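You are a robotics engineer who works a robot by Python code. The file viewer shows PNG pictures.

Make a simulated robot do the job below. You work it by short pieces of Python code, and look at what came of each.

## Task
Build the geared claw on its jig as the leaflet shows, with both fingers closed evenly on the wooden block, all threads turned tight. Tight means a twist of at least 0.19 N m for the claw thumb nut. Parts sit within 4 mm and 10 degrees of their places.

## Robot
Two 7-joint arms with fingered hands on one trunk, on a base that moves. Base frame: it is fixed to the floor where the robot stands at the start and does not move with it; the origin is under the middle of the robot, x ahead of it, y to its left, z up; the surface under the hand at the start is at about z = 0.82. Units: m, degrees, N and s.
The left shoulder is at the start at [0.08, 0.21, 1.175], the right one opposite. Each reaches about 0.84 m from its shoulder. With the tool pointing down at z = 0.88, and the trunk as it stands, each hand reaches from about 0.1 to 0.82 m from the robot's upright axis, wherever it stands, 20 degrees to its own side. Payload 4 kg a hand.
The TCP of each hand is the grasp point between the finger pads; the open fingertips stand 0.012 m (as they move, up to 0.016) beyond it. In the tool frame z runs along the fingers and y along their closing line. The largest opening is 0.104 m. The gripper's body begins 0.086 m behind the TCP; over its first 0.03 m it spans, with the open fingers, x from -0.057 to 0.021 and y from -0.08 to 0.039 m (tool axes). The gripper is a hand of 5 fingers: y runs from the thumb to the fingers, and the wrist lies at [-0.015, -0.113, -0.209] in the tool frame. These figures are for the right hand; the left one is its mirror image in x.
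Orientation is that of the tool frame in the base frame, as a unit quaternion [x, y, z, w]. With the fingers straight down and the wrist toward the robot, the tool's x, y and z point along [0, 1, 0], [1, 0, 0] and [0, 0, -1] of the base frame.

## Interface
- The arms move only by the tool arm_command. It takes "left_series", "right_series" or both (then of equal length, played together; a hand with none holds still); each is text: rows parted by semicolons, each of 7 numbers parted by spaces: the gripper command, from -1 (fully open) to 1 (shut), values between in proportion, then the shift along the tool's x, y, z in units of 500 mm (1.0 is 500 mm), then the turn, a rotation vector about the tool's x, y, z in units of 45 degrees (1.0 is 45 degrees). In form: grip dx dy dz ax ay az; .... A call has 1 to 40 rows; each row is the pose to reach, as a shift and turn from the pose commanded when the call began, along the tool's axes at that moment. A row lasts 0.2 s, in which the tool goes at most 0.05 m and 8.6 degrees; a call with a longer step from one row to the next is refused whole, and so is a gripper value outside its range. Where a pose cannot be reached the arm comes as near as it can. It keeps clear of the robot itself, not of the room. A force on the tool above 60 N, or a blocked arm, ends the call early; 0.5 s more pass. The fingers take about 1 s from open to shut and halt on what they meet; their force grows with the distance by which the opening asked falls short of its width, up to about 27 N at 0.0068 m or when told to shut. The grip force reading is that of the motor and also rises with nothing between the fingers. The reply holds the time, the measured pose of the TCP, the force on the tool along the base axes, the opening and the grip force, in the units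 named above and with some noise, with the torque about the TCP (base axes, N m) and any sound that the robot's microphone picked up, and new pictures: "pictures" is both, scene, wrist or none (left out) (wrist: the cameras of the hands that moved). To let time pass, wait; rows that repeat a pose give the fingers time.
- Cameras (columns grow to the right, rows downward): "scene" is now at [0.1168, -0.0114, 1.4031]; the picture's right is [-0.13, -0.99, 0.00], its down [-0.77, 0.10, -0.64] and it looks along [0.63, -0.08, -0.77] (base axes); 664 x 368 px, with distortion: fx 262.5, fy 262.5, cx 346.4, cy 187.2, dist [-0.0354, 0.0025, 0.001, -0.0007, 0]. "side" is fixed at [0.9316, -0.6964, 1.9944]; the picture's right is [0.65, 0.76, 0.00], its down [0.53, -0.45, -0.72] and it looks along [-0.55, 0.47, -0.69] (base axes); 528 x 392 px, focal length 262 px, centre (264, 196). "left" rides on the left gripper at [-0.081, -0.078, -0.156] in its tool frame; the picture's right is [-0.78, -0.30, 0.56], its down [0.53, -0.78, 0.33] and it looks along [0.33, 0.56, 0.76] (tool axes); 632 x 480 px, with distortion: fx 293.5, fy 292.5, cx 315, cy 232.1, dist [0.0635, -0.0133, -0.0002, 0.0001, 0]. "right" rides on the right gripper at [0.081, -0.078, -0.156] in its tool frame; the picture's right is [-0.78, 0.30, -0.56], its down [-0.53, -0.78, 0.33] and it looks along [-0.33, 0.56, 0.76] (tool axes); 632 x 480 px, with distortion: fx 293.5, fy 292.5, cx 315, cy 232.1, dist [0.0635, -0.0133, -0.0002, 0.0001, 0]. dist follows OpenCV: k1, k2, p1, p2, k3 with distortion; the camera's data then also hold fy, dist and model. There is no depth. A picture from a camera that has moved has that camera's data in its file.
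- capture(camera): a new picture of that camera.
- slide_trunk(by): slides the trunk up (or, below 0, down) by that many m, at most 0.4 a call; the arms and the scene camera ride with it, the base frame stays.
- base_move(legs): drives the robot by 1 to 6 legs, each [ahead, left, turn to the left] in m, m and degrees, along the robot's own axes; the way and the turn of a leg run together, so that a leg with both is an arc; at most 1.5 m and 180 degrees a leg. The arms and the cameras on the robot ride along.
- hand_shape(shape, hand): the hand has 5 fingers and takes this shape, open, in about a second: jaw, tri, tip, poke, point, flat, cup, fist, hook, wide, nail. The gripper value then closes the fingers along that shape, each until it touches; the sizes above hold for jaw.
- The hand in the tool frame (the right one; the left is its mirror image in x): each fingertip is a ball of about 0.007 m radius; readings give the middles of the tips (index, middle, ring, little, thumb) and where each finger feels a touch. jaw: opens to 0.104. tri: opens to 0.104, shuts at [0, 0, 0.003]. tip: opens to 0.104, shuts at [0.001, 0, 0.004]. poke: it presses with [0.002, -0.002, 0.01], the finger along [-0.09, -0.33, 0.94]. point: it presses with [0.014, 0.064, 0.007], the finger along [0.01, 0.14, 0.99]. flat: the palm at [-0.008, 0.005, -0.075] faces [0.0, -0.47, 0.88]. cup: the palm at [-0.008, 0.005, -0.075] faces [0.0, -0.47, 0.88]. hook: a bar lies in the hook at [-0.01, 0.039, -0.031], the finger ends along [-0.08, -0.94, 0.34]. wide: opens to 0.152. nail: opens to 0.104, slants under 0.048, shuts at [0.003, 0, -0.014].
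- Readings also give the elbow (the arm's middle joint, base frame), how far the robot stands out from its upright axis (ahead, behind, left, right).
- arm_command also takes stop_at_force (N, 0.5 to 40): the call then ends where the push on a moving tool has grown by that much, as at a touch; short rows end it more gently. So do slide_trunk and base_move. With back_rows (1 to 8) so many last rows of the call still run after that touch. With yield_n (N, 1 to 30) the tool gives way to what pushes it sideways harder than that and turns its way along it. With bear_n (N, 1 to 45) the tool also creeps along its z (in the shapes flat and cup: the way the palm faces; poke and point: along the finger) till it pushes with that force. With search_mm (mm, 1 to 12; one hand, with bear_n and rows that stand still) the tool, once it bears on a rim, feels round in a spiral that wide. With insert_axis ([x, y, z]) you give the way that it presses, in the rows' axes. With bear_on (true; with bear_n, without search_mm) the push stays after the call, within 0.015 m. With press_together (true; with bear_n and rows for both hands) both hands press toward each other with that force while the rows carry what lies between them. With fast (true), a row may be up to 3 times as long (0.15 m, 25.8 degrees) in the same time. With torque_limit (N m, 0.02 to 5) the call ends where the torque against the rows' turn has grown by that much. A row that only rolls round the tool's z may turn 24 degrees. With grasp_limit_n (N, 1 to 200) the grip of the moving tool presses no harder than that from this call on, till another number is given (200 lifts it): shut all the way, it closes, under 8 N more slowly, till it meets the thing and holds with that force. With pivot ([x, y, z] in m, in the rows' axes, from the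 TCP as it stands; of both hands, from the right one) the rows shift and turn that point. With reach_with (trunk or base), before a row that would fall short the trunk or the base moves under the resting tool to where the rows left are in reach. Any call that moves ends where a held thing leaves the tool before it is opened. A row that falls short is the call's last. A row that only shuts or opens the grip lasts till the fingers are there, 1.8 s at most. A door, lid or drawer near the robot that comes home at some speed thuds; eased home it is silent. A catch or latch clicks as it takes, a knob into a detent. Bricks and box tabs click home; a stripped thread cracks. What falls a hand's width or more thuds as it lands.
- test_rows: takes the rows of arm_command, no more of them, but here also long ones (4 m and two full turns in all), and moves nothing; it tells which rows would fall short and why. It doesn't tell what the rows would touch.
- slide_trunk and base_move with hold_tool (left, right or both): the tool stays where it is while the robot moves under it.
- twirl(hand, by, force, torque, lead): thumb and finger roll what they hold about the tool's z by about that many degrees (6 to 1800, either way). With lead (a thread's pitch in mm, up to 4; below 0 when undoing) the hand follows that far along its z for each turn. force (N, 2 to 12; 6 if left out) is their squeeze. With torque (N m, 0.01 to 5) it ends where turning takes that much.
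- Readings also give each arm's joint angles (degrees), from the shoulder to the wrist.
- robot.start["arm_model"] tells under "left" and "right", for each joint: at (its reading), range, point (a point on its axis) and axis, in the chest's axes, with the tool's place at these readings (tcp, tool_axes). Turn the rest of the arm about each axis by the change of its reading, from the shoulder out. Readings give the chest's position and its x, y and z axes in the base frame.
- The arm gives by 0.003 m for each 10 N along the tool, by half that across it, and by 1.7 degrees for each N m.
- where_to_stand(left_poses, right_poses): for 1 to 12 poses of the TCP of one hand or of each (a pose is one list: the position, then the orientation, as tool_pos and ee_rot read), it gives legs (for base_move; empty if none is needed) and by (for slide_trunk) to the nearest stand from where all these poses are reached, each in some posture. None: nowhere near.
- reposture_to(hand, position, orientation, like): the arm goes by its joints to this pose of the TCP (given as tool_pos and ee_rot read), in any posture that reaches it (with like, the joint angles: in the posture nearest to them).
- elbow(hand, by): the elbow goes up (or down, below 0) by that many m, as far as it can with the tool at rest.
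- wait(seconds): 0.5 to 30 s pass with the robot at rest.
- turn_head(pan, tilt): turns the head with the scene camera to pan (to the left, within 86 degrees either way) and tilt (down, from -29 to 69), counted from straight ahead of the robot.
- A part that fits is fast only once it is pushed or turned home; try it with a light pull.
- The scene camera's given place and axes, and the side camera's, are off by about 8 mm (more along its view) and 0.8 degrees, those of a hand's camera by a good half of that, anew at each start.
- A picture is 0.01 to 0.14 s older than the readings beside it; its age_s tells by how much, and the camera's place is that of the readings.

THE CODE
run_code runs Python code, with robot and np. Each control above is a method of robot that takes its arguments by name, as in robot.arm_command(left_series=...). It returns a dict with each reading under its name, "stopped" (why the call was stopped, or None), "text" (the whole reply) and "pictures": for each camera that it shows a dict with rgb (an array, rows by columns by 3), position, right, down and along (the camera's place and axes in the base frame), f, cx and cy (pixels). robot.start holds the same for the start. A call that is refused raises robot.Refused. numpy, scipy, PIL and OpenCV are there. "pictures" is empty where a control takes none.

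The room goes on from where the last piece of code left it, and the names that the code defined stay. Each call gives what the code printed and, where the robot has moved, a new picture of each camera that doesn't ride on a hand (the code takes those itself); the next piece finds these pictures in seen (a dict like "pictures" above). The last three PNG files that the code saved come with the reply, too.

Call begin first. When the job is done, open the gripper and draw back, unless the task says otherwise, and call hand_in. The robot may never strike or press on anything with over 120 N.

Request:
begin()

```text
The code runs in /workdir/runs/start0.
clock: 0.0
left_tool_pos: [0.5602, 0.1966, 1.1497]
left_ee_rot: [0.707, 0.707, -0.001, -0.001]
left_force: [0.5, -0.5, 0.2]
left_ft_torque: [-0.02, 0.05, -0.01]
left_opening: 0.1036
left_grasp_force: 0.1
left_shape: jaw
left_fingertips: [[-0.0054, 0.0582, 0.0032], [0.0115, 0.0588, 0.0039], [0.0278, 0.0592, 0.0008], [0.0429, 0.0562, -0.0191], [0.0002, -0.0594, 0.0023]]
left_joint angles: [24.1, 80.2, -31.3, 87.3, 39.2, -115.5, 26.0]
left_elbow: [0.3429, 0.3409, 1.1086]
right_tool_pos: [0.5001, -0.3179, 1.1458]
right_ee_rot: [0.707, 0.707, -0.001, -0.001]
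right_force: [-0.3, 0.3, 0.1]
right_ft_torque: [0.0, -0.01, -0.02]
right_opening: 0.1037
right_grasp_force: 0.1
right_shape: jaw
right_fingertips: [[0.0066, 0.058, 0.0031], [-0.0111, 0.059, 0.0039], [-0.0275, 0.0595, 0.0004], [-0.0433, 0.0569, -0.0192], [0.0001, -0.0592, 0.0019]]
right_joint angles: [47.4, 78.0, -30.3, 95.6, 54.4, -115.5, 18.0]
right_elbow: [0.271, -0.4286, 1.0964]
trunk travel left (down, up): [-0.55, 0.29]
robot x, y, heading: [-0.0007, -0.0016, 0.2]
stands out: [0.635, 0.27, 0.411, 0.503]
chest position: [0.0039, -0.0015, 1.1756]
chest axes: [[1.0, 0.0, -0.003], [0.0, 1.0, 0.0004], [0.003, -0.0004, 1.0]]
head pan, tilt: [-7.5, 50.4]
at 0 s; pictures: scene, side
```

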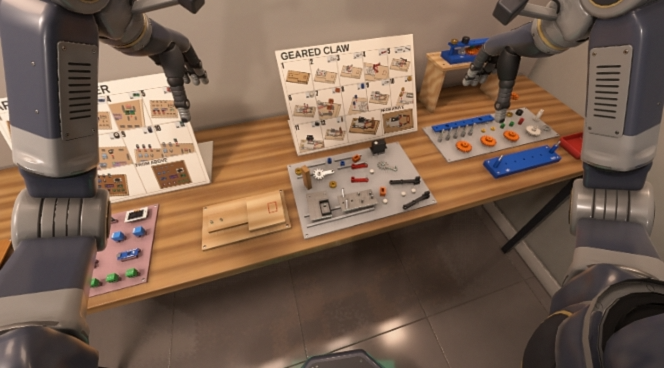

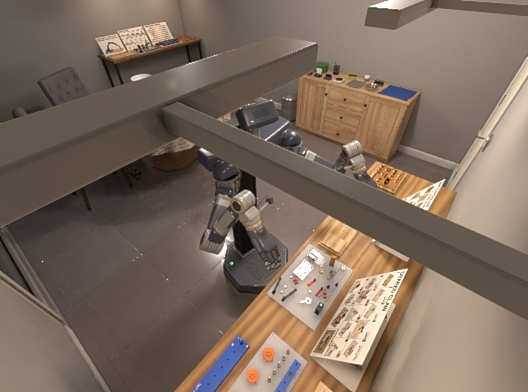

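```python
import numpy as np, cv2, json
from PIL import Image
print(robot.start.keys())
print(robot.start['arm_model'])
def save(p, name, scale=1, crop=None):
    im = p['rgb'] if isinstance(p, dict) else p
    im=np.asarray(im)
    if crop is not None:
        x0,y0,x1,y1=crop
        im=im[y0:y1,x0:x1]
    if scale!=1:
        im=cv2.resize(im,None,fx=scale,fy=scale,interpolation=cv2.INTER_CUBIC)
    Image.fromarray(im).save(name)
r=robot.capture(camera='right')
print(r.keys()); print(r['text'])
print({k:v for k,v in r['pictures']['right'].items() if k!='rgb'})
save(r['pictures']['right'],'r.png',2)
r=robot.capture(camera='left')
save(r['pictures']['left'],'l.png',2)
r=robot.capture(camera='scene')
save(r['pictures']['scene'],'s.png',4,(190,20,460,260))
```

```text
dict_keys(['stopped', 'text', 'clock', 'left_tool_pos', 'left_ee_rot', 'left_force', 'left_ft_torque', 'left_opening', 'left_grasp_force', 'left_shape', 'left_fingertips', 'left_joint angles', 'left_elbow', 'right_tool_pos', 'right_ee_rot', 'right_force', 'right_ft_torque', 'right_opening', 'right_grasp_force', 'right_shape', 'right_fingertips', 'right_joint angles', 'right_elbow', 'trunk travel left (down, up)', 'robot x, y, heading', 'stands out', 'chest position', 'chest axes', 'head pan, tilt', 'pictures', 'arm_model'])
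{'left': {'at': [24.12, 80.2, -31.32, 87.31, 39.2, -115.52, 26.01], 'range': [[-107.0, 107.0], [-66.0, 124.0], [-147.0, 147.0], [2.0, 147.0], [-164.0, 164.0], [-115.0, 115.0], [-172.0, 172.0]], 'point': [[0.0763, 0.2105, 0.0702], [0.0765, 0.2105, 0.0002], [0.1575, 0.2467, -0.0149], [0.3396, 0.3396, -0.0669], [0.3589, 0.2932, 0.0173], [0.4373, 0.2125, 0.1875], [0.4797, 0.2125, 0.1318]], 'axis': [[-0.003, 0.0004, 1.0], [0.4086, -0.9127, 0.0016], [-0.8999, -0.4025, 0.1677], [0.2698, -0.8161, -0.5111], [-0.3845, 0.3954, -0.8342], [-0.3489, -0.8988, -0.2653], [-0.6057, 0.0003, 0.7957]], 'slides': [False, False, False, False, False, False, False], 'tcp': [0.5518, 0.1974, -0.0212], 'tool_axes': [[-0.0001, 1.0, -0.0004], [1.0, 0.0001, 0.0049], [0.0049, -0.0004, -1.0]]}, 'right': {'at': [47.37, 78.02, -30.28, 95.57, 54.38, -115.46, 17.97], 'range': [[-107.0, 107.0], [-66.0, 124.0], [-147.0, 147.0], [2.0, 147.0], [-164.0, 164.0], [-115.0, 115.0], [-172.0, 172.0]], 'point': [[0.0763, -0.2095, 0.0704], [0.0765, -0.2095, 0.0004], [0.1362, -0.2743, -0.0181], [0.2656, -0.4297, -0.0781], [0.2921, -0.389, 0.0071], [0.3784, -0.3321, 0.183], [0.4208, -0.3321, 0.1273]], 'axis': [[0.003, -0.0004, -1.0], [-0.7358, -0.6772, -0.0019], [0.6631, -0.7199, -0.2052], [-0.5661, -0.6616, 0.4918], [0.4232, 0.2787, 0.8621], [0.2455, -0.9512, 0.1871], [0.6056, -0.0002, -0.7958]], 'slides': [False, False, False, False, False, False, False], 'tcp': [0.4929, -0.3172, -0.0257], 'tool_axes': [[0.0001, 1.0, -0.0002], [1.0, -0.0001, 0.0047], [0.0047, -0.0002, -1.0]]}}
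dict_keys(['stopped', 'text', 'taken', 'pictures'])
taken
{'position': array([ 0.4228, -0.2361,  1.3018]), 'right': array([ 0.2976, -0.7763,  0.5557]), 'down': array([-0.7771, -0.5352, -0.3314]), 'along': array([ 0.5546, -0.3332, -0.7624]), 'f': 293.5, 'cx': 315.0, 'cy': 232.1, 'fy': 292.5, 'dist': array([ 0.0635, -0.0133, -0.0002,  0.0001,  0.    ]), 'model': 'radial', 'age_s': 0.03}
at 0 s; pictures: r.png, l.png, s.png
```

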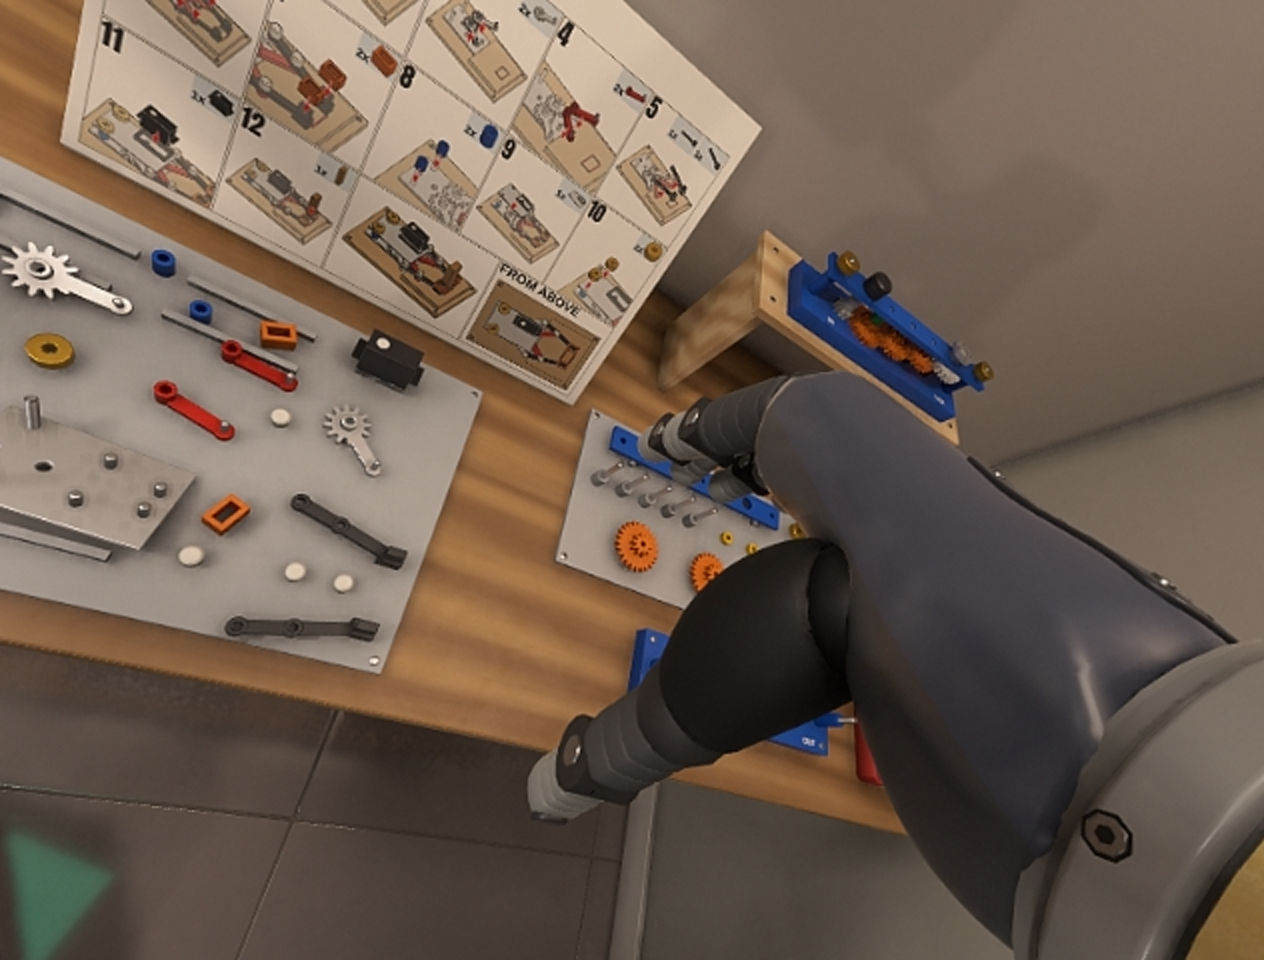

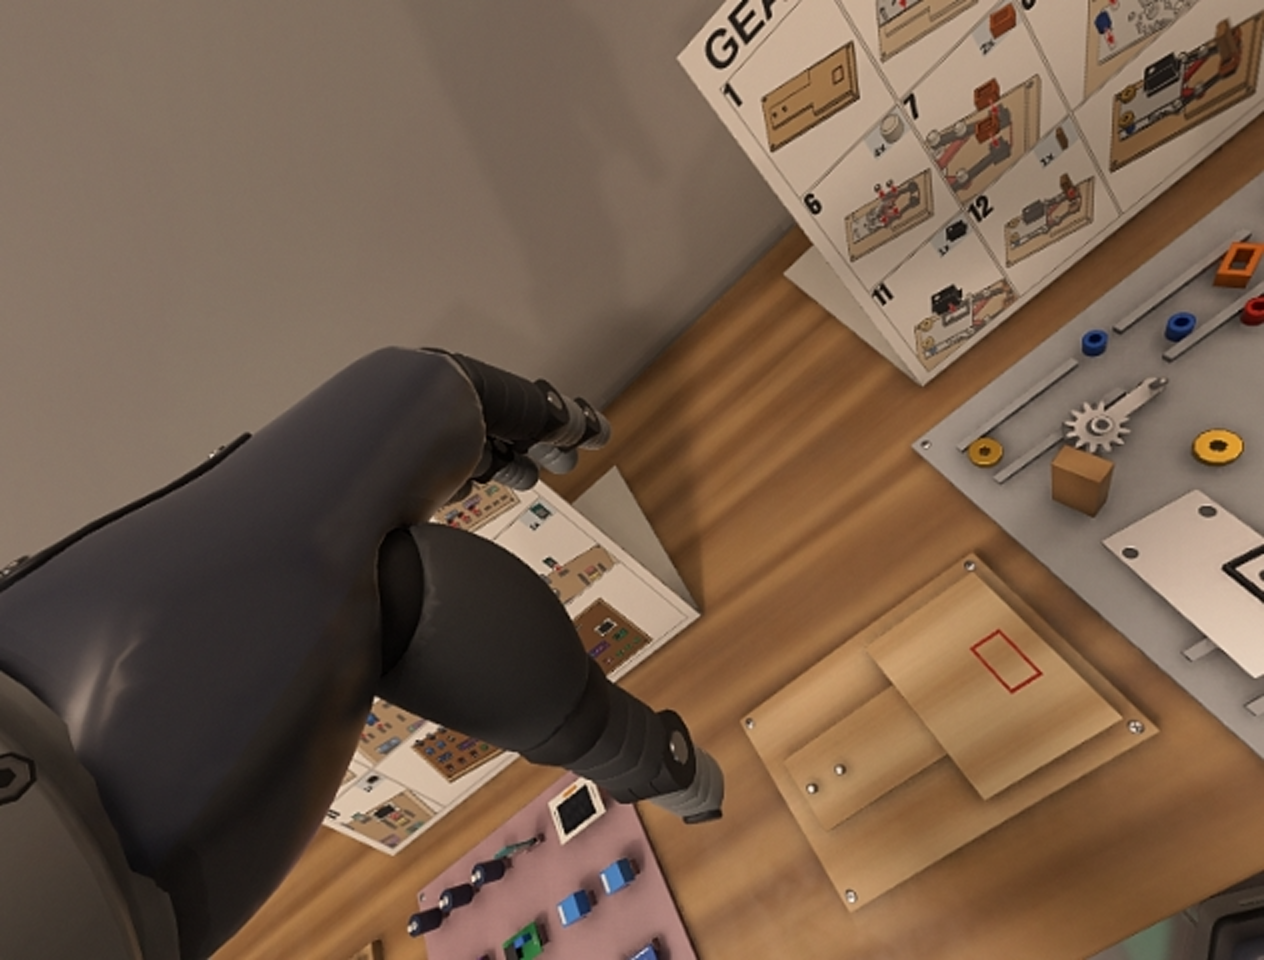

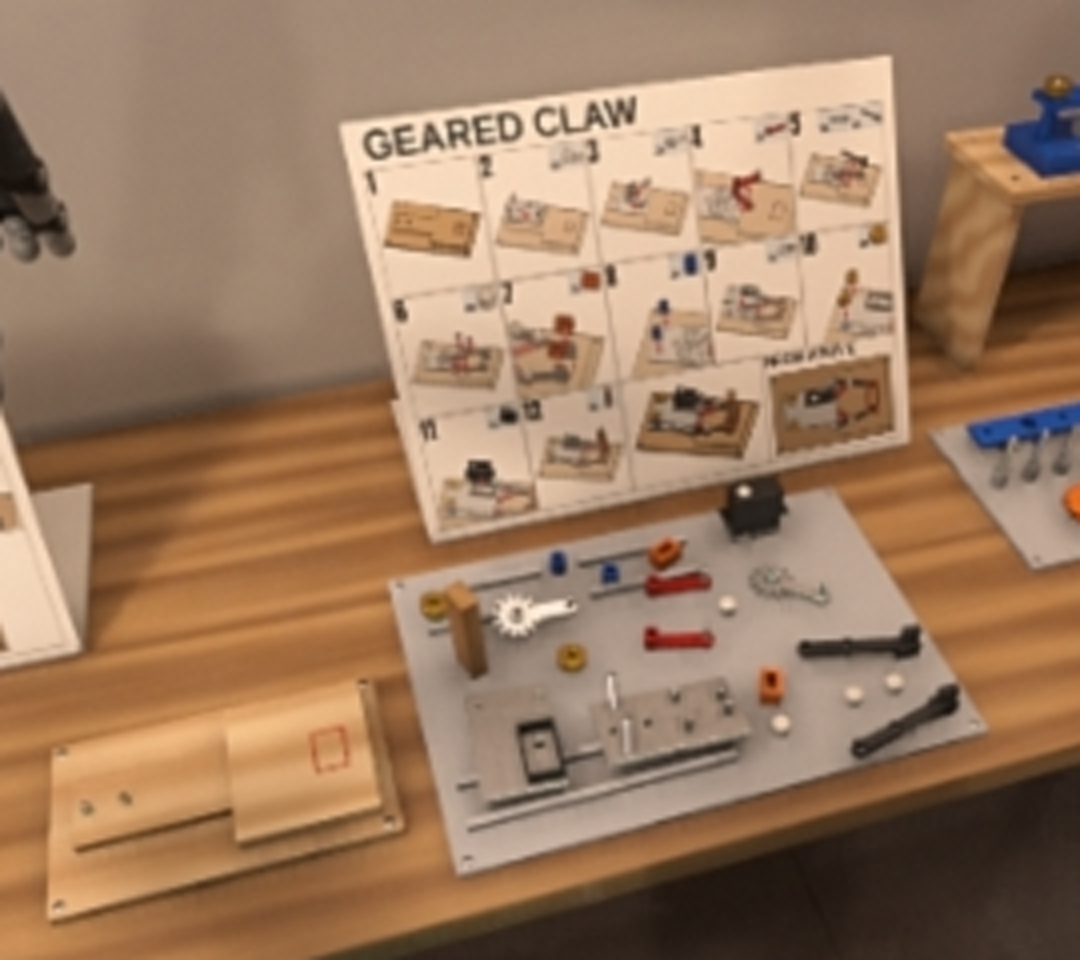

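```python
import time
from scipy.spatial.transform import Rotation as Rot, Slerp
np.set_printoptions(precision=4, suppress=True, linewidth=160)
def Kof(p):
    return np.array([[p['f'],0,p['cx']],[0,p.get('fy',p['f']),p['cy']],[0,0,1.]]), np.array(p.get('dist',np.zeros(5)),float)
def Rc(p):
    M=np.array([p['right'],p['down'],p['along']],float).T
    U,S,Vt=np.linalg.svd(M); return U@Vt
def ray(p,uv):
    K,d=Kof(p)
    uv=np.asarray(uv,float).reshape(-1,1,2)
    n=cv2.undistortPointsIter(uv,K,d,None,None,(cv2.TERM_CRITERIA_COUNT|cv2.TERM_CRITERIA_EPS,50,1e-10)).reshape(-1,2)
    v=np.c_[n,np.ones(len(n))]@Rc(p).T
    return v/np.linalg.norm(v,axis=1,keepdims=True)
def onz(p,uv,z):
    v=ray(p,uv); o=np.array(p['position'])
    t=(z-o[2])/v[:,2]
    P=o+v*t[:,None]
    return P[0] if np.ndim(uv)==1 else P
def proj(p,P):
    K,d=Kof(p)
    P=np.asarray(P,float); Q=(P.reshape(-1,3)-np.array(p['position']))@Rc(p)
    x=Q[:,0]/Q[:,2]; y=Q[:,1]/Q[:,2]; r2=x*x+y*y
    k=1+d[0]*r2+d[1]*r2**2+d[4]*r2**3
    xd=x*k+2*d[2]*x*y+d[3]*(r2+2*x*x); yd=y*k+d[2]*(r2+2*y*y)+2*d[3]*x*y
    uv=np.c_[K[0,0]*xd+K[0,2],K[1,1]*yd+K[1,2]]
    return uv[0] if P.ndim==1 else uv
def tri(obs):
    A=np.zeros((3,3)); b=np.zeros(3)
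    for p,uv in obs:
        v=ray(p,uv)[0]; M=np.eye(3)-np.outer(v,v); A+=M; b+=M@np.array(p['position'])
    X=np.linalg.solve(A,b)
    return X,[np.round(proj(p,X)-np.array(uv),1) for p,uv in obs]
def cap(c):
    return robot.capture(camera=c)['pictures'][c]
S0=cap('scene'); R0=cap('right'); L0=cap('left')
print({k:v for k,v in S0.items() if k!='rgb'})
def s4(u,v): return (190+u/4-0.375,20+v/4-0.375)
for n,uv in dict(matFL=(390,582),matFR=(830,487),matNR=(987,731),matNL=(460,877),jigFL=(52,745),jigFR=(372,678),jigNR=(403,828),jigNL=(48,918),leafBL=(435,542),leafBR=(908,442)).items():
    print(n,onz(S0,s4(*uv),0.82))
print(tri([(S0,s4(908,442)),(R0,(572/2,403/2))]))
print(tri([(S0,s4(890,57)),(R0,(761/2,128/2))]))
print(tri([(S0,s4(435,542)),(R0,(62/2,143/2)),(L0,(922/2,385/2))]))
print(tri([(S0,s4(340,125)),(L0,(678/2,57/2))]))
print(tri([(S0,s4(987,731)),(R0,(383/2,672/2))]))
print(tri([(S0,s4(390,582)),(L0,(912/2,447/2))]))
print(robot.start['text'])
```

```text
{'position': array([ 0.1168, -0.0114,  1.4031]), 'right': array([-0.13  , -0.9915,  0.    ]), 'down': array([-0.7657,  0.1004, -0.6353]), 'along': array([ 0.6299, -0.0825, -0.7723]), 'f': 262.5, 'cx': 346.4, 'cy': 187.2, 'fy': 262.5, 'dist': array([-0.0354,  0.0025,  0.001 , -0.0007,  0.    ]), 'model': 'radial', 'age_s': 0.032}
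matFL [0.7041 0.0967 0.82  ]
matFR [ 0.7686 -0.2693  0.82  ]
matNR [ 0.5065 -0.3128  0.82  ]
matNL [0.4414 0.0505 0.82  ]
jigFL [0.5782 0.3258 0.82  ]
jigFR [0.6091 0.1083 0.82  ]
jigNR [0.4813 0.0857 0.82  ]
jigNL [0.4451 0.3007 0.82  ]
leafBL [0.7444 0.0615 0.82  ]
leafBR [ 0.8186 -0.3531  0.82  ]
(array([ 0.7905, -0.349 ,  0.8365]), [array([2.3, 1.4]), array([-1.3, -4.3])])
(array([ 0.9846, -0.3406,  1.0687]), [array([0.5, 2.8]), array([ 2.5, -5.1])])
(array([0.7295, 0.057 , 0.8241]), [array([1.3, 2.2]), array([-0.9, -6.9]), array([0.6, 0. ])])
(array([0.8487, 0.0838, 1.1033]), [array([-0.,  0.]), array([-0. , -0.1])])
(array([ 0.495 , -0.3138,  0.8315]), [array([2.9, 0.9]), array([-2.8, -4.8])])
(array([0.6784, 0.0922, 0.8454]), [array([-0.1,  0. ]), array([ 0.1, -0.1])])
clock: 0.0
left_tool_pos: [0.5602, 0.1966, 1.1497]
left_ee_rot: [0.707, 0.707, -0.001, -0.001]
left_force: [0.5, -0.5, 0.2]
left_ft_torque: [-0.02, 0.05, -0.01]
left_opening: 0.1036
left_grasp_force: 0.1
left_shape: jaw
left_fingertips: [[-0.0054, 0.0582, 0.0032], [0.0115, 0.0588, 0.0039], [0.0278, 0.0592, 0.0008], [0.0429, 0.0562, -0.0191], [0.0002, -0.0594, 0.0023]]
left_joint angles: [24.1, 80.2, -31.3, 87.3, 39.2, -115.5, 26.0]
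left_elbow: [0.3429, 0.3409, 1.1086]
right_tool_pos: [0.5001, -0.3179, 1.1458]
right_ee_rot: [0.707, 0.707, -0.001, -0.001]
right_force: [-0.3, 0.3, 0.1]
right_ft_torque: [0.0, -0.01, -0.02]
right_opening: 0.1037
right_grasp_force: 0.1
right_shape: jaw
right_fingertips: [[0.0066, 0.058, 0.0031], [-0.0111, 0.059, 0.0039], [-0.0275, 0.0595, 0.0004], [-0.0433, 0.0569, -0.0192], [0.0001, -0.0592, 0.0019]]
right_joint angles: [47.4, 78.0, -30.3, 95.6, 54.4, -115.5, 18.0]
right_elbow: [0.271, -0.4286, 1.0964]
trunk travel left (down, up): [-0.55, 0.29]
robot x, y, heading: [-0.0007, -0.0016, 0.2]
stands out: [0.635, 0.27, 0.411, 0.503]
chest position: [0.0039, -0.0015, 1.1756]
chest axes: [[1.0, 0.0, -0.003], [0.0, 1.0, 0.0004], [0.003, -0.0004, 1.0]]
head pan, tilt: [-7.5, 50.4]
at 0 s; pictures: none, as the robot has not moved
```

```python
ST={}
def upd(r):
    for k,v in r.items():
        if k not in('pictures',): ST[k]=v
    return r
upd(robot.start)
def pose(h):
    return np.array(ST[h+'_tool_pos'],float), Rot.from_quat(ST[h+'_ee_rot'])
CMD={h:pose(h) for h in('left','right')}
GRIP={'left':-1.,'right':-1.}
CAMT={'right':(np.array([0.081,-0.078,-0.156]),np.array([[-0.78,0.30,-0.56],[-0.53,-0.78,0.33],[-0.33,0.56,0.76]]).T),
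      'left':(np.array([-0.081,-0.078,-0.156]),np.array([[-0.78,-0.30,0.56],[0.53,-0.78,0.33],[0.33,0.56,0.76]]).T)}
for h,p in (('right',R0),('left',L0)):
    P,Q=pose(h); print(h, Q.inv().apply(p['position']-P), Q.as_matrix().T@Rc(p))
    CAMT[h]=(Q.inv().apply(p['position']-P), Q.as_matrix().T@Rc(p))
def rows_for(h,wps,grip=None,step=0.04,astep=7.5,base=None,hold=0):
    P0,Q0=base if base is not None else CMD[h]
    g=GRIP[h] if grip is None else grip
    rows=[]; Pa,Qa=P0,Q0
    for P,Q in wps:
        P=np.array(P,float)
        rv=(Qa.inv()*Q).as_rotvec()
        n=max(1,int(np.ceil(np.linalg.norm(P-Pa)/step-1e-9)),int(np.ceil(np.degrees(np.linalg.norm(rv))/astep-1e-9)))
        for i in range(1,n+1):
            Pi=Pa+(P-Pa)*i/n; Qi=Qa*Rot.from_rotvec(rv*i/n)
            rows.append([g,*(Q0.inv().apply(Pi-P0)/0.5),*(np.degrees((Q0.inv()*Qi).as_rotvec())/45)])
        Pa,Qa=P,Q
    rows+= [rows[-1]]*hold
    return rows
def fmt(rows): return '; '.join(' '.join('%.6f'%x for x in r) for r in rows)
def test(h,wps):
    rows=rows_for(h,wps,step=0.1,astep=20)
    return robot.test_rows(**{h+'_series':fmt(rows)})['text']
def Rz(a): return Rot.from_euler('z',a,degrees=True)
DOWN=Rot.from_matrix(np.array([[0,1,0],[1,0,0],[0,0,-1.]]).T)
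def down(yaw): return Rz(yaw)*DOWN
def campose(h,C,target,uv=(315,232),up=(0,0,1),roll=0):
    # tool pose so that camera at C sees target at pixel uv
    a=np.array(target,float)-C; a/=np.linalg.norm(a)
    r=np.cross(a,up); r/=np.linalg.norm(r); d=np.cross(a,r)
    M=Rot.from_matrix(np.array([r,d,a]).T)*Rz(roll)
    v=np.array([(uv[0]-315)/293.5,(uv[1]-232)/292.5,1]); v/=np.linalg.norm(v)
    ax=np.cross(v,[0,0,1]); s=np.linalg.norm(ax)
    A=Rot.from_rotvec(ax/s*np.arcsin(s)) if s>1e-6 else Rot.identity()
    Mc=M*A
    Q=Mc*Rot.from_matrix(CAMT[h][1]).inv()
    return np.array(C)-Q.apply(CAMT[h][0]),Q
BL=np.array([0.738,0.058,0.824]);BR=np.array([0.812,-0.353,0.824]);TL=np.array([0.85,0.08,1.10])
lu=(BR-BL); lv=(TL-BL); ln=np.cross(lu,lv); ln/=np.linalg.norm(ln); print(ln,np.linalg.norm(lu),np.linalg.norm(lv))
T=BL+0.5*lu+0.6*lv
for roll in (0,-30,30,-60):
    P,Q=campose('right',T+ln*0.26,T,(200,200),roll=roll)
    print(roll,P,Q.as_matrix().T, (P-BL)@ln); print(test('right',[(P,Q)]))
```

```text
right [ 0.0818 -0.0777 -0.1558] [[-0.7763 -0.5351 -0.3332]
 [ 0.296  -0.7761  0.5568]
 [-0.5566  0.3336  0.7609]]
left [-0.0819 -0.0803 -0.1555] [[-0.7772  0.533   0.3345]
 [-0.2934 -0.7772  0.5567]
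 [ 0.5567  0.3345  0.7604]]
[-0.9095 -0.1638  0.3821] 0.4176086684924057 0.29867038688159236
0 [ 0.7534 -0.2192  0.9731] [[ 0.0844  0.8625  0.499 ]
 [ 0.8014 -0.3563  0.4804]
 [ 0.5921  0.3593 -0.7213]] 0.08838265870600048
every row is in reach
right fingertips at the last pose, as now bent (base frame): [[0.801, -0.233, 1.003], [0.801, -0.248, 0.995], [0.797, -0.264, 0.989], [0.783, -0.283, 0.994], [0.706, -0.197, 0.945]]
-30 [ 0.7721 -0.2342  1.0112] [[-0.1292  0.9906  0.0454]
 [ 0.7821  0.0737  0.6188]
 [ 0.6096  0.1155 -0.7843]] 0.08838265870600046
every row is in reach
right fingertips at the last pose, as now bent (base frame): [[0.817, -0.223, 1.047], [0.821, -0.24, 1.046], [0.82, -0.257, 1.048], [0.809, -0.275, 1.061], [0.726, -0.238, 0.974]]
30 [ 0.7369 -0.1853  0.9485] [[ 0.2821  0.5045  0.816 ]
 [ 0.7246 -0.6695  0.1635]
 [ 0.6288  0.5452 -0.5544]] 0.08838265870600052
every row is in reach
right fingertips at the last pose, as now bent (base frame): [[0.781, -0.219, 0.963], [0.778, -0.228, 0.949], [0.771, -0.239, 0.937], [0.753, -0.255, 0.935], [0.694, -0.144, 0.939]]
-60 [ 0.788  -0.2263  1.0525] [[-0.3016  0.8544 -0.4231]
 [ 0.6719  0.5053  0.5415]
 [ 0.6764 -0.121  -0.7265]] 0.08838265870600041
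every row is in reach
right fingertips at the last pose, as now bent (base frame): [[0.826, -0.192, 1.081], [0.832, -0.206, 1.088], [0.835, -0.22, 1.098], [0.825, -0.232, 1.117], [0.748, -0.256, 1.021]]
at 0 s; pictures: scene, side
```

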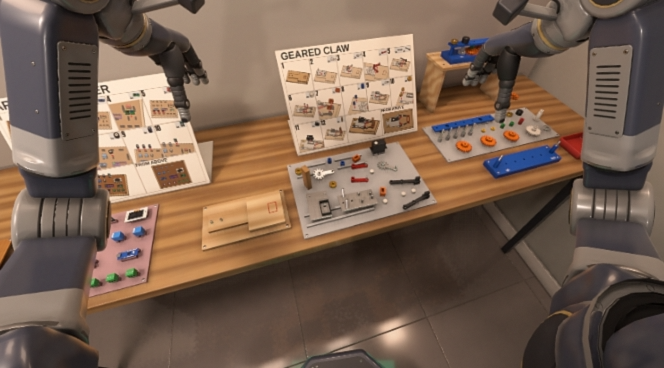

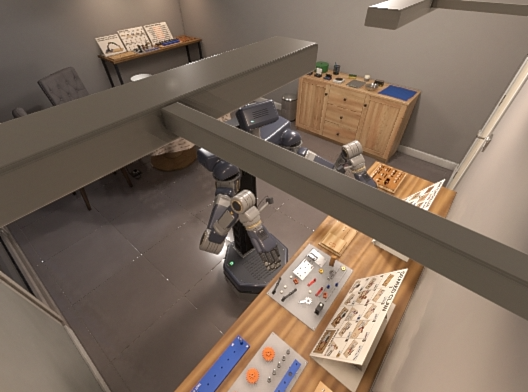

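```python
def brief(r,h):
    s=f"t={r.get('clock')} stop={r.get('stopped')} pos={np.array(r[h+'_tool_pos'])} F={r[h+'_force']} T={r[h+'_ft_torque']} open={r[h+'_opening']} gf={r[h+'_grasp_force']}"
    return s
def extra(r):
    # lines of the reply that are no plain readings
    skip=('clock','left_','right_','trunk travel','robot x','stands out','chest ','head pan')
    return [l for l in r['text'].split('\n') if l.strip() and not l.startswith(skip)]
def go(h,wps,grip=None,step=0.04,astep=7.5,hold=0,quiet=False,**kw):
    if isinstance(wps,tuple): wps=[wps]
    wps=[(np.array(P,float),Q) for P,Q in wps]
    rows=rows_for(h,wps,grip,step,astep,hold=hold)
    if len(rows)>40:
        raise Exception('too many rows %d'%len(rows))
    r=upd(robot.arm_command(**{h+'_series':fmt(rows)},**kw))
    if grip is not None: GRIP[h]=grip
    Pm,Qm=pose(h); P,Q=wps[-1]
    e=Pm-P; ea=np.degrees((Qm*Q.inv()).magnitude())
    if r['stopped'] or np.linalg.norm(e)>0.006 or ea>3 or 'bear_n' in kw:
        CMD[h]=(Pm,Qm)
    else: CMD[h]=(P,Q)
    if not quiet or r['stopped']: print(h,brief(r,h),'err',np.round(e*1000,1),round(ea,1),extra(r))
    return r
r=upd(robot.hand_shape(shape='fist',hand='right')); print(r['text'])
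P,Q=campose('right',T+ln*0.27,T,(250,190),roll=-10)
print((P-BL)@ln)
r=go('right',[(P,Q)]); print(r['text'])
for i in range(4):
    p=cap('right'); print(p['position'],p['along'],p['age_s'])
save(p,'r.png',2)
```

```text
clock: 1.6
left_tool_pos: [0.5604, 0.1962, 1.1501]
left_ee_rot: [0.707, 0.707, 0.0, -0.001]
left_force: [0.5, 0.3, 0.3]
left_ft_torque: [0.01, -0.01, 0.01]
left_opening: 0.1036
left_grasp_force: 0.1
left_shape: jaw
left_fingertips: [[-0.0054, 0.0582, 0.0032], [0.0115, 0.0588, 0.0039], [0.0278, 0.0592, 0.0008], [0.0429, 0.0562, -0.0191], [0.0002, -0.0594, 0.0023]]
left_joint angles: [24.0, 80.3, -31.3, 87.1, 39.2, -115.5, 26.0]
left_elbow: [0.3434, 0.335, 1.1078]
right_tool_pos: [0.5002, -0.3183, 1.1461]
right_ee_rot: [0.707, 0.707, 0.0, -0.001]
right_force: [0.1, 0.3, 0.5]
right_ft_torque: [0.03, -0.01, -0.01]
right_opening: 0.0
right_grasp_force: 0.1
right_shape: fist
right_fingertips: [[0.0051, -0.0065, -0.0542], [-0.0094, -0.0076, -0.0549], [-0.0246, -0.0099, -0.0587], [-0.0383, -0.0116, -0.0615], [0.0209, 0.0224, -0.0198]]
right_joint angles: [47.4, 78.1, -30.3, 95.4, 54.4, -115.5, 17.9]
right_elbow: [0.271, -0.4286, 1.0964]
trunk travel left (down, up): [-0.55, 0.29]
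robot x, y, heading: [-0.0007, -0.0016, 0.2]
stands out: [0.635, 0.27, 0.41, 0.503]
chest position: [0.0038, -0.0015, 1.1756]
chest axes: [[1.0, 0.0, -0.0029], [0.0, 1.0, 0.0004], [0.0029, -0.0004, 1.0]]
head pan, tilt: [-7.5, 50.4]
0.092061516655157
right t=4.3 stop=None pos=[ 0.7467 -0.2036  0.9781] F=[-0.4, 0.0, -0.2] T=[0.01, 0.0, 0.02] open=0.096 gf=0.1 err [-0.5 -1.6  2.7] 0.1 ["right joints allow a turn about the tool's z of: [120.0, -80.0]"]
clock: 4.3
left_tool_pos: [0.5602, 0.1971, 1.1494]
left_ee_rot: [0.707, 0.707, -0.001, -0.001]
left_force: [0.2, -0.5, 0.6]
left_ft_torque: [0.0, 0.03, 0.0]
left_opening: 0.1036
left_grasp_force: 0.0
left_shape: jaw
left_fingertips: [[-0.0054, 0.0582, 0.0032], [0.0115, 0.0588, 0.0039], [0.0278, 0.0592, 0.0008], [0.0429, 0.0562, -0.0191], [0.0002, -0.0594, 0.0023]]
left_joint angles: [24.1, 80.3, -31.3, 87.3, 39.2, -115.7, 26.0]
left_elbow: [0.3424, 0.3395, 1.1065]
right_tool_pos: [0.7467, -0.2036, 0.9781]
right_ee_rot: [0.678, 0.654, 0.335, 0.03]
right_force: [-0.4, 0.0, -0.2]
right_ft_torque: [0.01, 0.0, 0.02]
right_opening: 0.096
right_grasp_force: 0.1
right_shape: fist
right_fingertips: [[0.0063, -0.0054, -0.0581], [-0.0096, -0.0066, -0.0577], [-0.0248, -0.0103, -0.0635], [-0.037, -0.0098, -0.0669], [0.0196, 0.0176, -0.0185]]
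right_joint angles: [30.5, 50.8, -40.1, 67.4, 41.0, -37.3, 16.6]
right_elbow: [0.2634, -0.3351, 0.9725]
right joints allow a turn about the tool's z of: [120.0, -80.0]
trunk travel left (down, up): [-0.55, 0.29]
robot x, y, heading: [-0.0007, -0.0016, 0.2]
stands out: [0.763, 0.27, 0.411, 0.401]
chest position: [0.0044, -0.0011, 1.1752]
chest axes: [[1.0, 0.0, -0.0034], [0.0, 1.0, 0.0001], [0.0034, -0.0001, 1.0]]
head pan, tilt: [-7.5, 50.4]
[ 0.5949 -0.1817  1.094 ] [ 0.8839 -0.0795 -0.4609] 0.03
[ 0.5949 -0.1817  1.094 ] [ 0.8839 -0.0795 -0.4609] 0.03
[ 0.5949 -0.1817  1.094 ] [ 0.8839 -0.0795 -0.4609] 0.03
[ 0.5949 -0.1817  1.094 ] [ 0.8839 -0.0795 -0.4609] 0.03
at 4 s; pictures: scene, side, r.png
```

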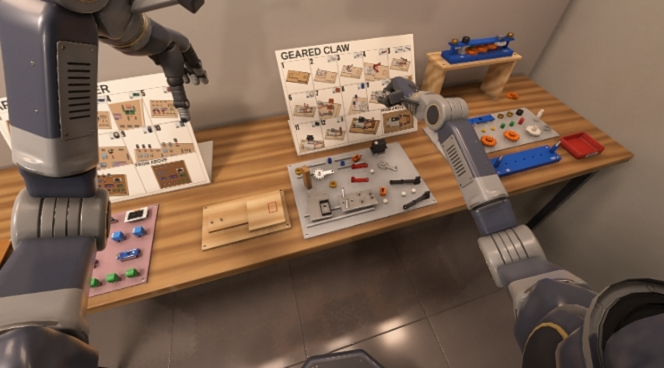

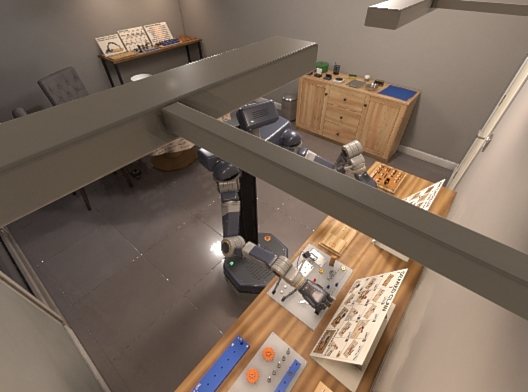

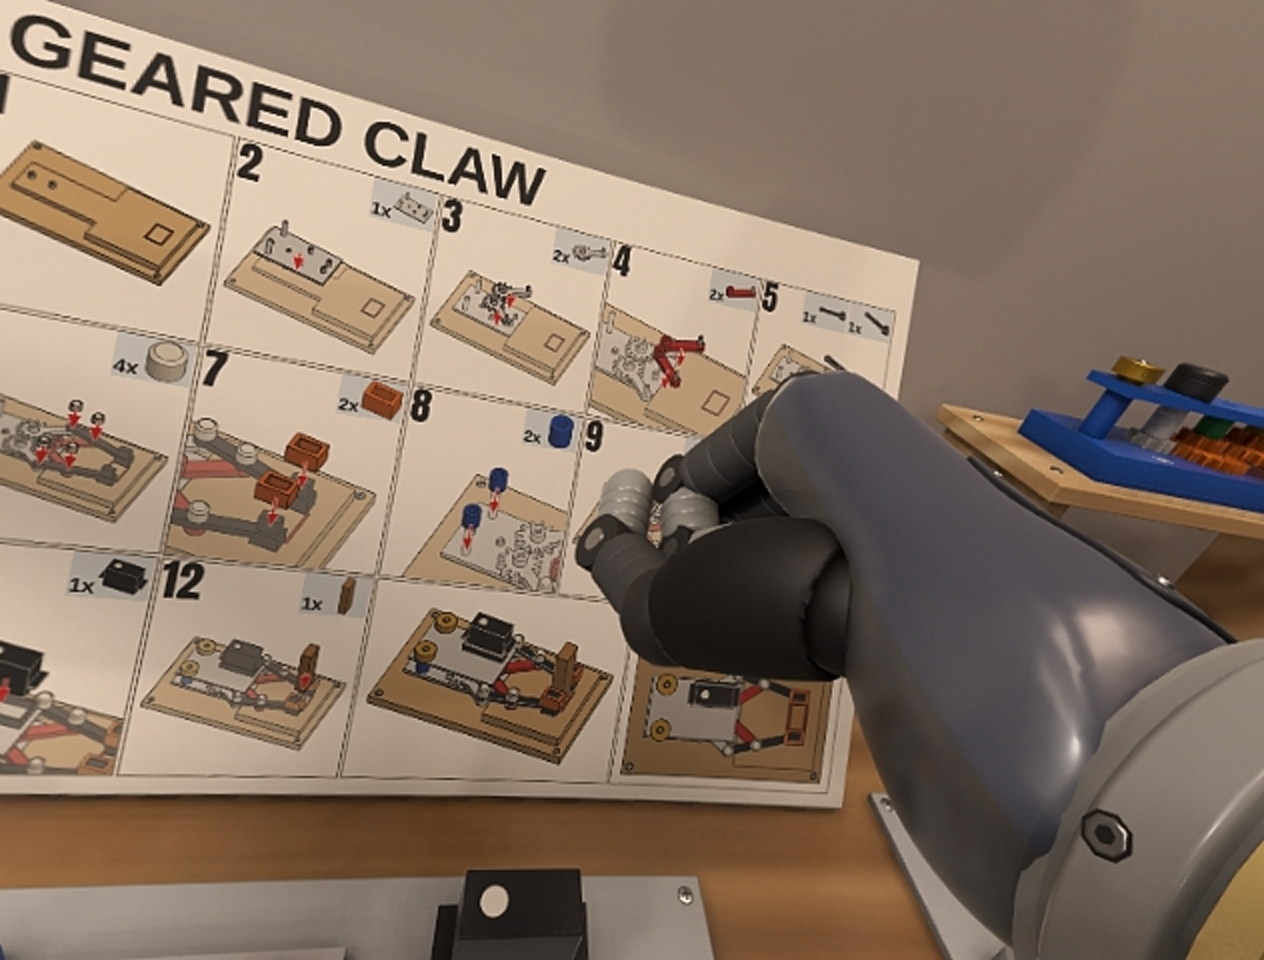

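```python
R1=p
print(tri([(R0,(761/2,128/2)),(R1,(919/2,260/2))]))
print(tri([(R0,(572/2,403/2)),(R1,(842/2,808/2))]))
print(tri([(R0,(565/2,35/2)),(R1,(622/2,261/2))]))
print(tri([(R0,(252/2,122/2)),(R1,(182/2,582/2))]))
print(tri([(R0,(407/2,77/2)),(R1,(420/2,406/2))]))
print(tri([(R0,(474/2,395/2)),(R1,(685/2,895/2))]))
def boxpts(lo,hi): return np.array([[x,y,z] for x in(lo[0],hi[0]) for y in(lo[1],hi[1]) for z in(lo[2],hi[2])])
FIST=np.vstack([boxpts([-0.058,-0.052,-0.129],[0.028,0.041,-0.012]),boxpts([0.06,-0.1,-0.18],[0.10,-0.055,-0.135]),boxpts([-0.06,-0.16,-0.25],[0.03,-0.07,-0.17])])
```

```text
(array([ 0.9456, -0.3351,  1.0775]), [array([-0.1, -0.7]), array([0.6, 0.7])])
(array([ 0.7961, -0.3596,  0.8202]), [array([ 0.1, -0.1]), array([-0. ,  0.2])])
(array([ 0.8956, -0.1775,  1.0445]), [array([-0.4, -0.6]), array([0.7, 0.5])])
(array([ 0.7831, -0.0358,  0.892 ]), [array([ 0.3, -0.2]), array([-0.5,  0.6])])
(array([ 0.8371, -0.1057,  0.9705]), [array([-0.2, -0.1]), array([0.3, 0. ])])
(array([ 0.7433, -0.2731,  0.8119]), [array([ 0.5, -0.3]), array([-0.6,  1.3])])
at 4 s; pictures: none, as the robot has not moved
```

```python
pts=np.array([[0.9456,-0.3351,1.0775],[0.7961,-0.3596,0.8202],[0.8956,-0.1775,1.0445],[0.7831,-0.0358,0.892],[0.8371,-0.1057,0.9705]])
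c=pts.mean(0); ln=np.linalg.svd(pts-c)[2][2]; ln*=-np.sign(ln[0]); print(ln,(pts-c)@ln)
eu=np.cross([0,0,1],ln); eu/=np.linalg.norm(eu); ev=np.cross(ln,eu); print(eu,ev)
BR=pts[1]-ln*((pts[1]-c)@ln); BL=BR-0.42*eu
def leaf_rect(p,u0,u1,v0,v1,ppm=4000):
    us=np.arange(u0,u1,1/ppm); vs=np.arange(v1,v0,-1/ppm)
    U,V=np.meshgrid(us,vs); X=BL+U[...,None]*eu+V[...,None]*ev
    uv=proj(p,X.reshape(-1,3)).reshape(U.shape+(2,)).astype(np.float32)
    return cv2.remap(p['rgb'],uv[...,0],uv[...,1],cv2.INTER_CUBIC)
save(leaf_rect(R1,-0.01,0.43,-0.01,0.31,2500),'r.png')
def plan_leaf(u,v,uv=(130,130),clear=0.035):
    T=BL+u*eu+v*ev; best=None
    for roll in range(-60,61,15):
      for du in (-0.3,0,0.3):
       for dv in (-0.3,0,0.3):
        dirn=ln+du*eu+dv*ev; dirn/=np.linalg.norm(dirn)
        for d in np.arange(0.12,0.3,0.005):
            P,Q=campose('right',T+dirn*d,T,uv,roll=roll)
            W=P+Q.apply(FIST)
            if ((W-BL)@ln).min()>clear and W[:,2].min()>0.90:
                sc=d/(dirn@ln)+abs(roll)*0.0001
                if best is None or sc<best[0]: best=(sc,d,roll,du,dv,P,Q)
                break
    return best
for u,v in [(0.13,0.21),(0.21,0.21),(0.37,0.21),(0.05,0.13),(0.05,0.05),(0.36,0.05)]:
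    b=plan_leaf(u,v); print(u,v,b[1:6],test('right',[b[5:7]]).split('\n')[0])
```

```text
[-0.8509 -0.153   0.5025] [-0.0012  0.0004  0.0006 -0.002   0.0022]
[ 0.177  -0.9842  0.    ] [0.4946 0.0889 0.8646]
0.13 0.21 (np.float64(0.16000000000000003), 0, -0.3, 0.3, array([ 0.7573, -0.131 ,  0.9509])) every row is in reach
0.21 0.21 (np.float64(0.16000000000000003), 0, -0.3, 0.3, array([ 0.7714, -0.2097,  0.9509])) every row is in reach
0.37 0.21 (np.float64(0.16000000000000003), 0, -0.3, 0.3, array([ 0.7997, -0.3672,  0.9509])) every row is in reach
0.05 0.13 (np.float64(0.16000000000000003), -15, -0.3, 0.3, array([ 0.718 , -0.0824,  0.9011])) every row is in reach
0.05 0.05 (np.float64(0.18500000000000005), -60, -0.3, 0.3, array([ 0.7258, -0.1098,  0.919 ])) every row is in reach
0.36 0.05 (np.float64(0.18500000000000005), -60, -0.3, 0.3, array([ 0.7806, -0.4149,  0.919 ])) every row is in reach
at 4 s; pictures: scene, side, r.png
```

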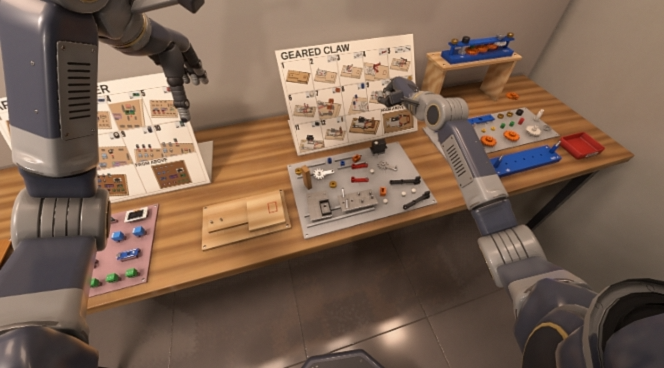

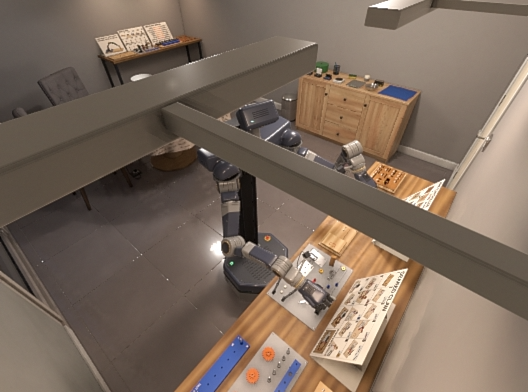

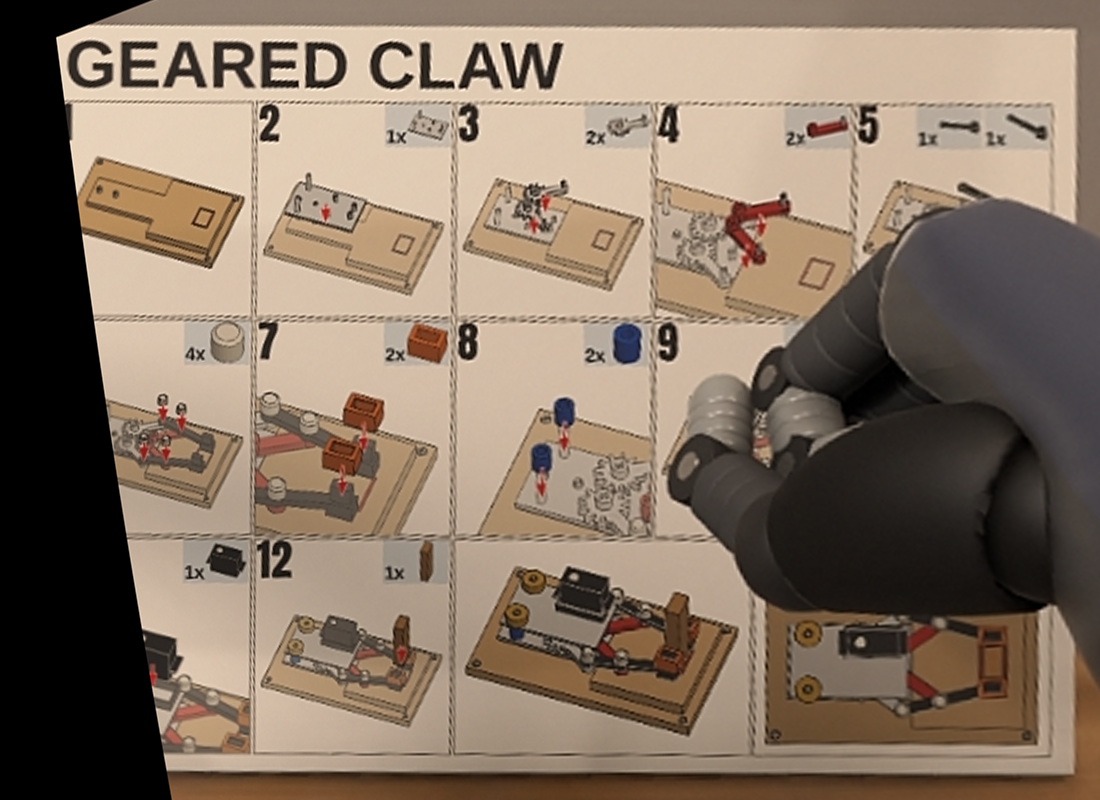

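```python
LP={}
def look_leaf(name,u,v,w=0.044,hh=0.046,ppm=7000):
    b=plan_leaf(u,v)
    P,Q=b[5:7]
    P0,Q0=CMD['right']
    wps=[(P,Q)]
    if np.degrees((Q0.inv()*Q).magnitude())>10: wps=[(P0+ln*0.03,Q0),(P+ln*0.03,Q),(P,Q)]
    r=go('right',wps,hold=2)
    p=cap('right'); LP[name]=p
    return leaf_rect(p,u-w,u+w,v-hh,v+hh,ppm)
ims=[look_leaf(k,0.052+0.08*(k-1),0.226) for k in (2,3,4,5)]
save(np.hstack(ims[:2]),'a.png'); save(np.hstack(ims[2:]),'b.png')
```

```text
right t=7.7 stop=None pos=[ 0.7625 -0.1324  0.9677] F=[0.2, -0.2, -0.5] T=[-0.02, 0.0, 0.0] open=0.096 gf=0.0 err [-3.  -0.9  3. ] 0.1 ["right joints allow a turn about the tool's z of: [10.0, -100.0]"]
right t=8.7 stop=None pos=[ 0.7787 -0.2113  0.9631] F=[-0.4, 0.5, 0.0] T=[0.01, 0.0, -0.01] open=0.096 gf=0.0 err [-1.  -1.1 -1.6] 0.1 ["right joints allow a turn about the tool's z of: [10.0, -90.0]"]
right t=9.7 stop=None pos=[ 0.7915 -0.2856  0.966 ] F=[-0.6, 0.0, 0.7] T=[0.01, -0.02, 0.0] open=0.096 gf=0.0 err [-2.4  3.4  1.3] 0.1 ["right joints allow a turn about the tool's z of: [10.0, -70.0]"]
right t=10.7 stop=None pos=[ 0.8029 -0.3462  0.9659] F=[-0.4, -0.1, -0.1] T=[0.0, -0.02, 0.0] open=0.096 gf=0.0 err [-5.1 21.5  1.2] 0.1 ['right hand out of reach, approached as far as the arm can: row 2 (row 2: joint 4 at its end (1 is at the shoulder); short by 0.018 m and 0.0 degrees)', "right joints allow a turn about the tool's z of: [0.0, -50.0]"]
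at 11 s; pictures: scene, side, a.png, b.png
```

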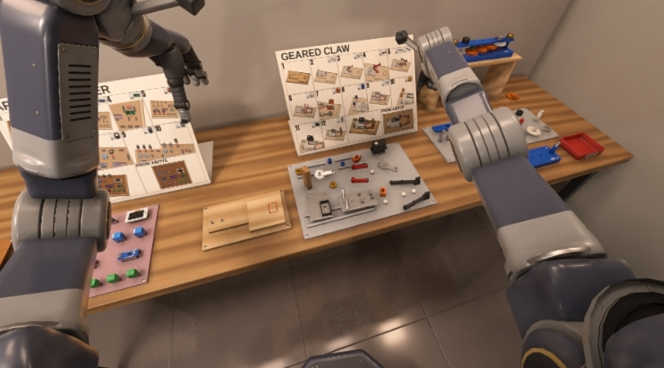

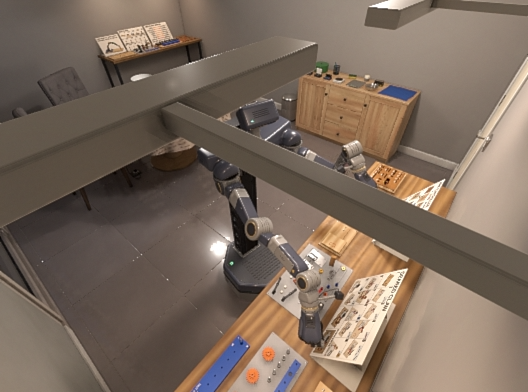

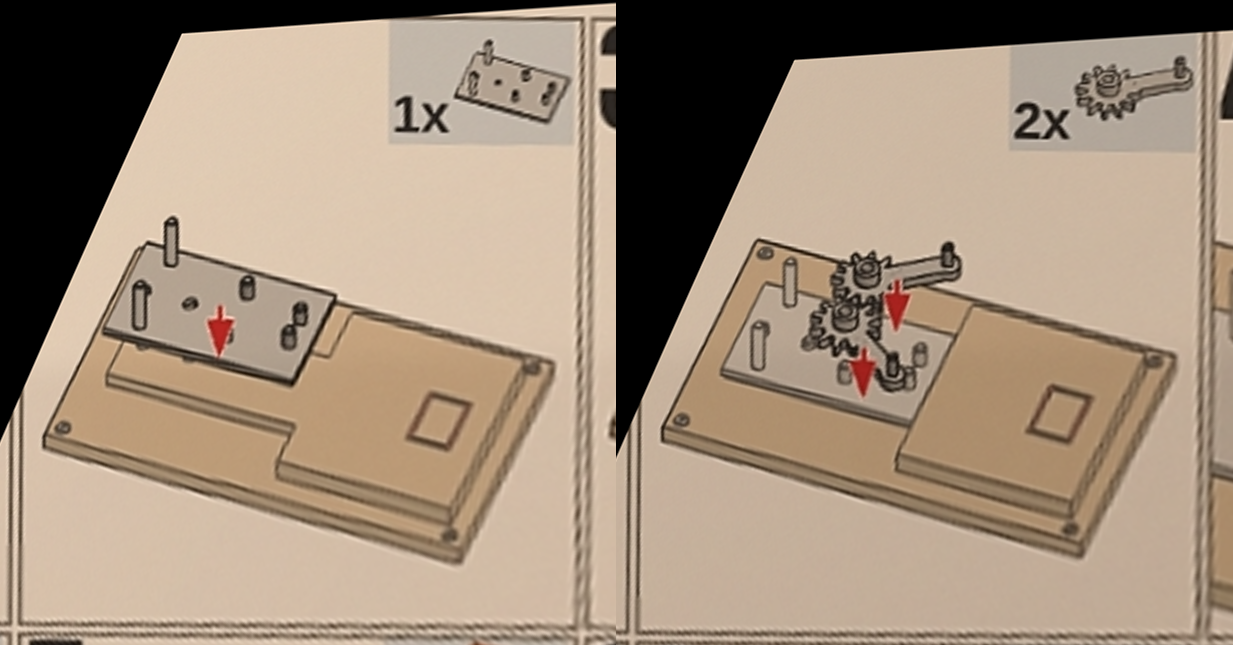

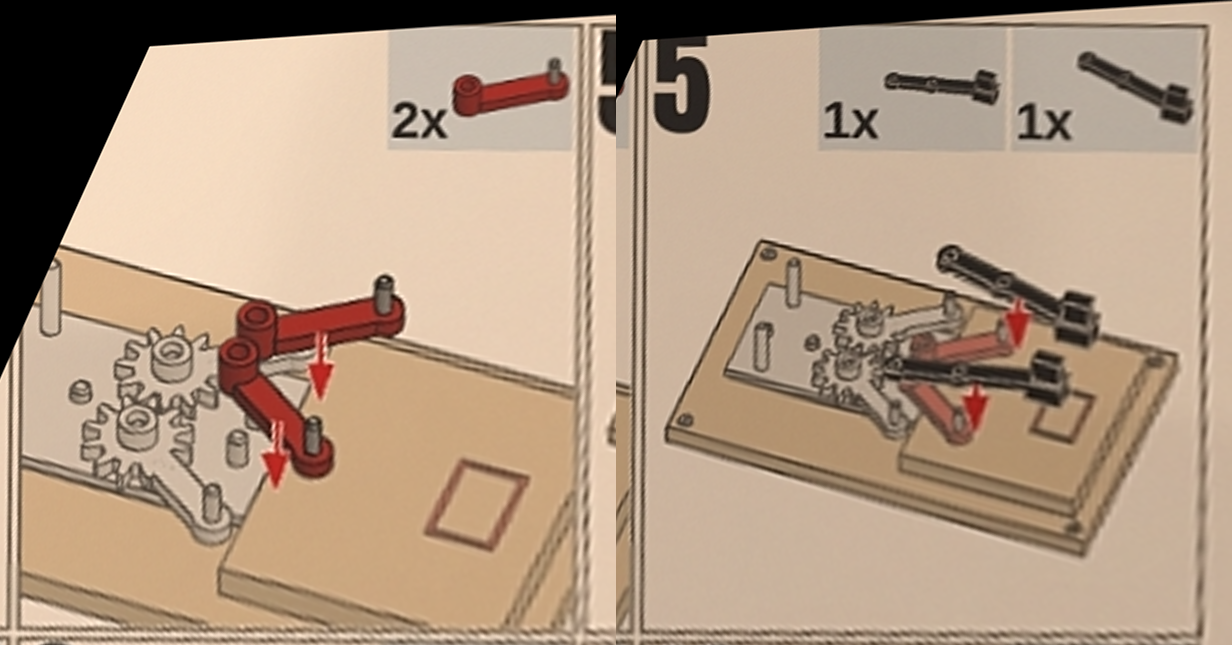

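```python
ims=[look_leaf(k,0.052+0.08*(k-6),0.139) for k in (10,9,8,7,6)]
save(np.hstack([ims[4],ims[3]]),'a.png'); save(np.hstack([ims[2],ims[1]]),'b.png'); save(ims[0],'c.png')
```

```text
right t=13.1 stop=None pos=[ 0.7755 -0.403   0.9104] F=[0.2, -0.4, -0.2] T=[0.01, 0.0, 0.01] open=0.096 gf=0.0 err [-3.9 -4.4  1.5] 0.2 ["right joints allow a turn about the tool's z of: [10.0, -50.0]"]
right t=15.0 stop=None pos=[ 0.7682 -0.3175  0.9089] F=[0.3, 0.2, -0.4] T=[0.0, -0.01, 0.0] open=0.096 gf=0.0 err [3.  2.3 0. ] 0.2 ["right joints allow a turn about the tool's z of: [20.0, -70.0]"]
right t=16.0 stop=None pos=[ 0.7542 -0.2426  0.9074] F=[-0.5, 0.3, -0.1] T=[0.0, -0.01, 0.02] open=0.096 gf=0.2 err [ 3.1 -1.5 -1.5] 0.2 ["right joints allow a turn about the tool's z of: [30.0, -90.0]"]
right t=17.2 stop=None pos=[ 0.7378 -0.1622  0.9075] F=[0.1, 0.6, 0.5] T=[-0.02, 0.0, -0.03] open=0.096 gf=0.1 err [ 0.9  0.2 -1.4] 0.1 ["right joints allow a turn about the tool's z of: [30.0, -100.0]"]
right t=18.4 stop=None pos=[ 0.7247 -0.0861  0.9123] F=[0.3, -0.4, 0.5] T=[-0.02, 0.03, -0.03] open=0.096 gf=0.0 err [ 1.9 -2.5  3.4] 0.1 ["right joints allow a turn about the tool's z of: [20.0, -110.0]"]
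at 18 s; pictures: scene, side, a.png, b.png, c.png
```

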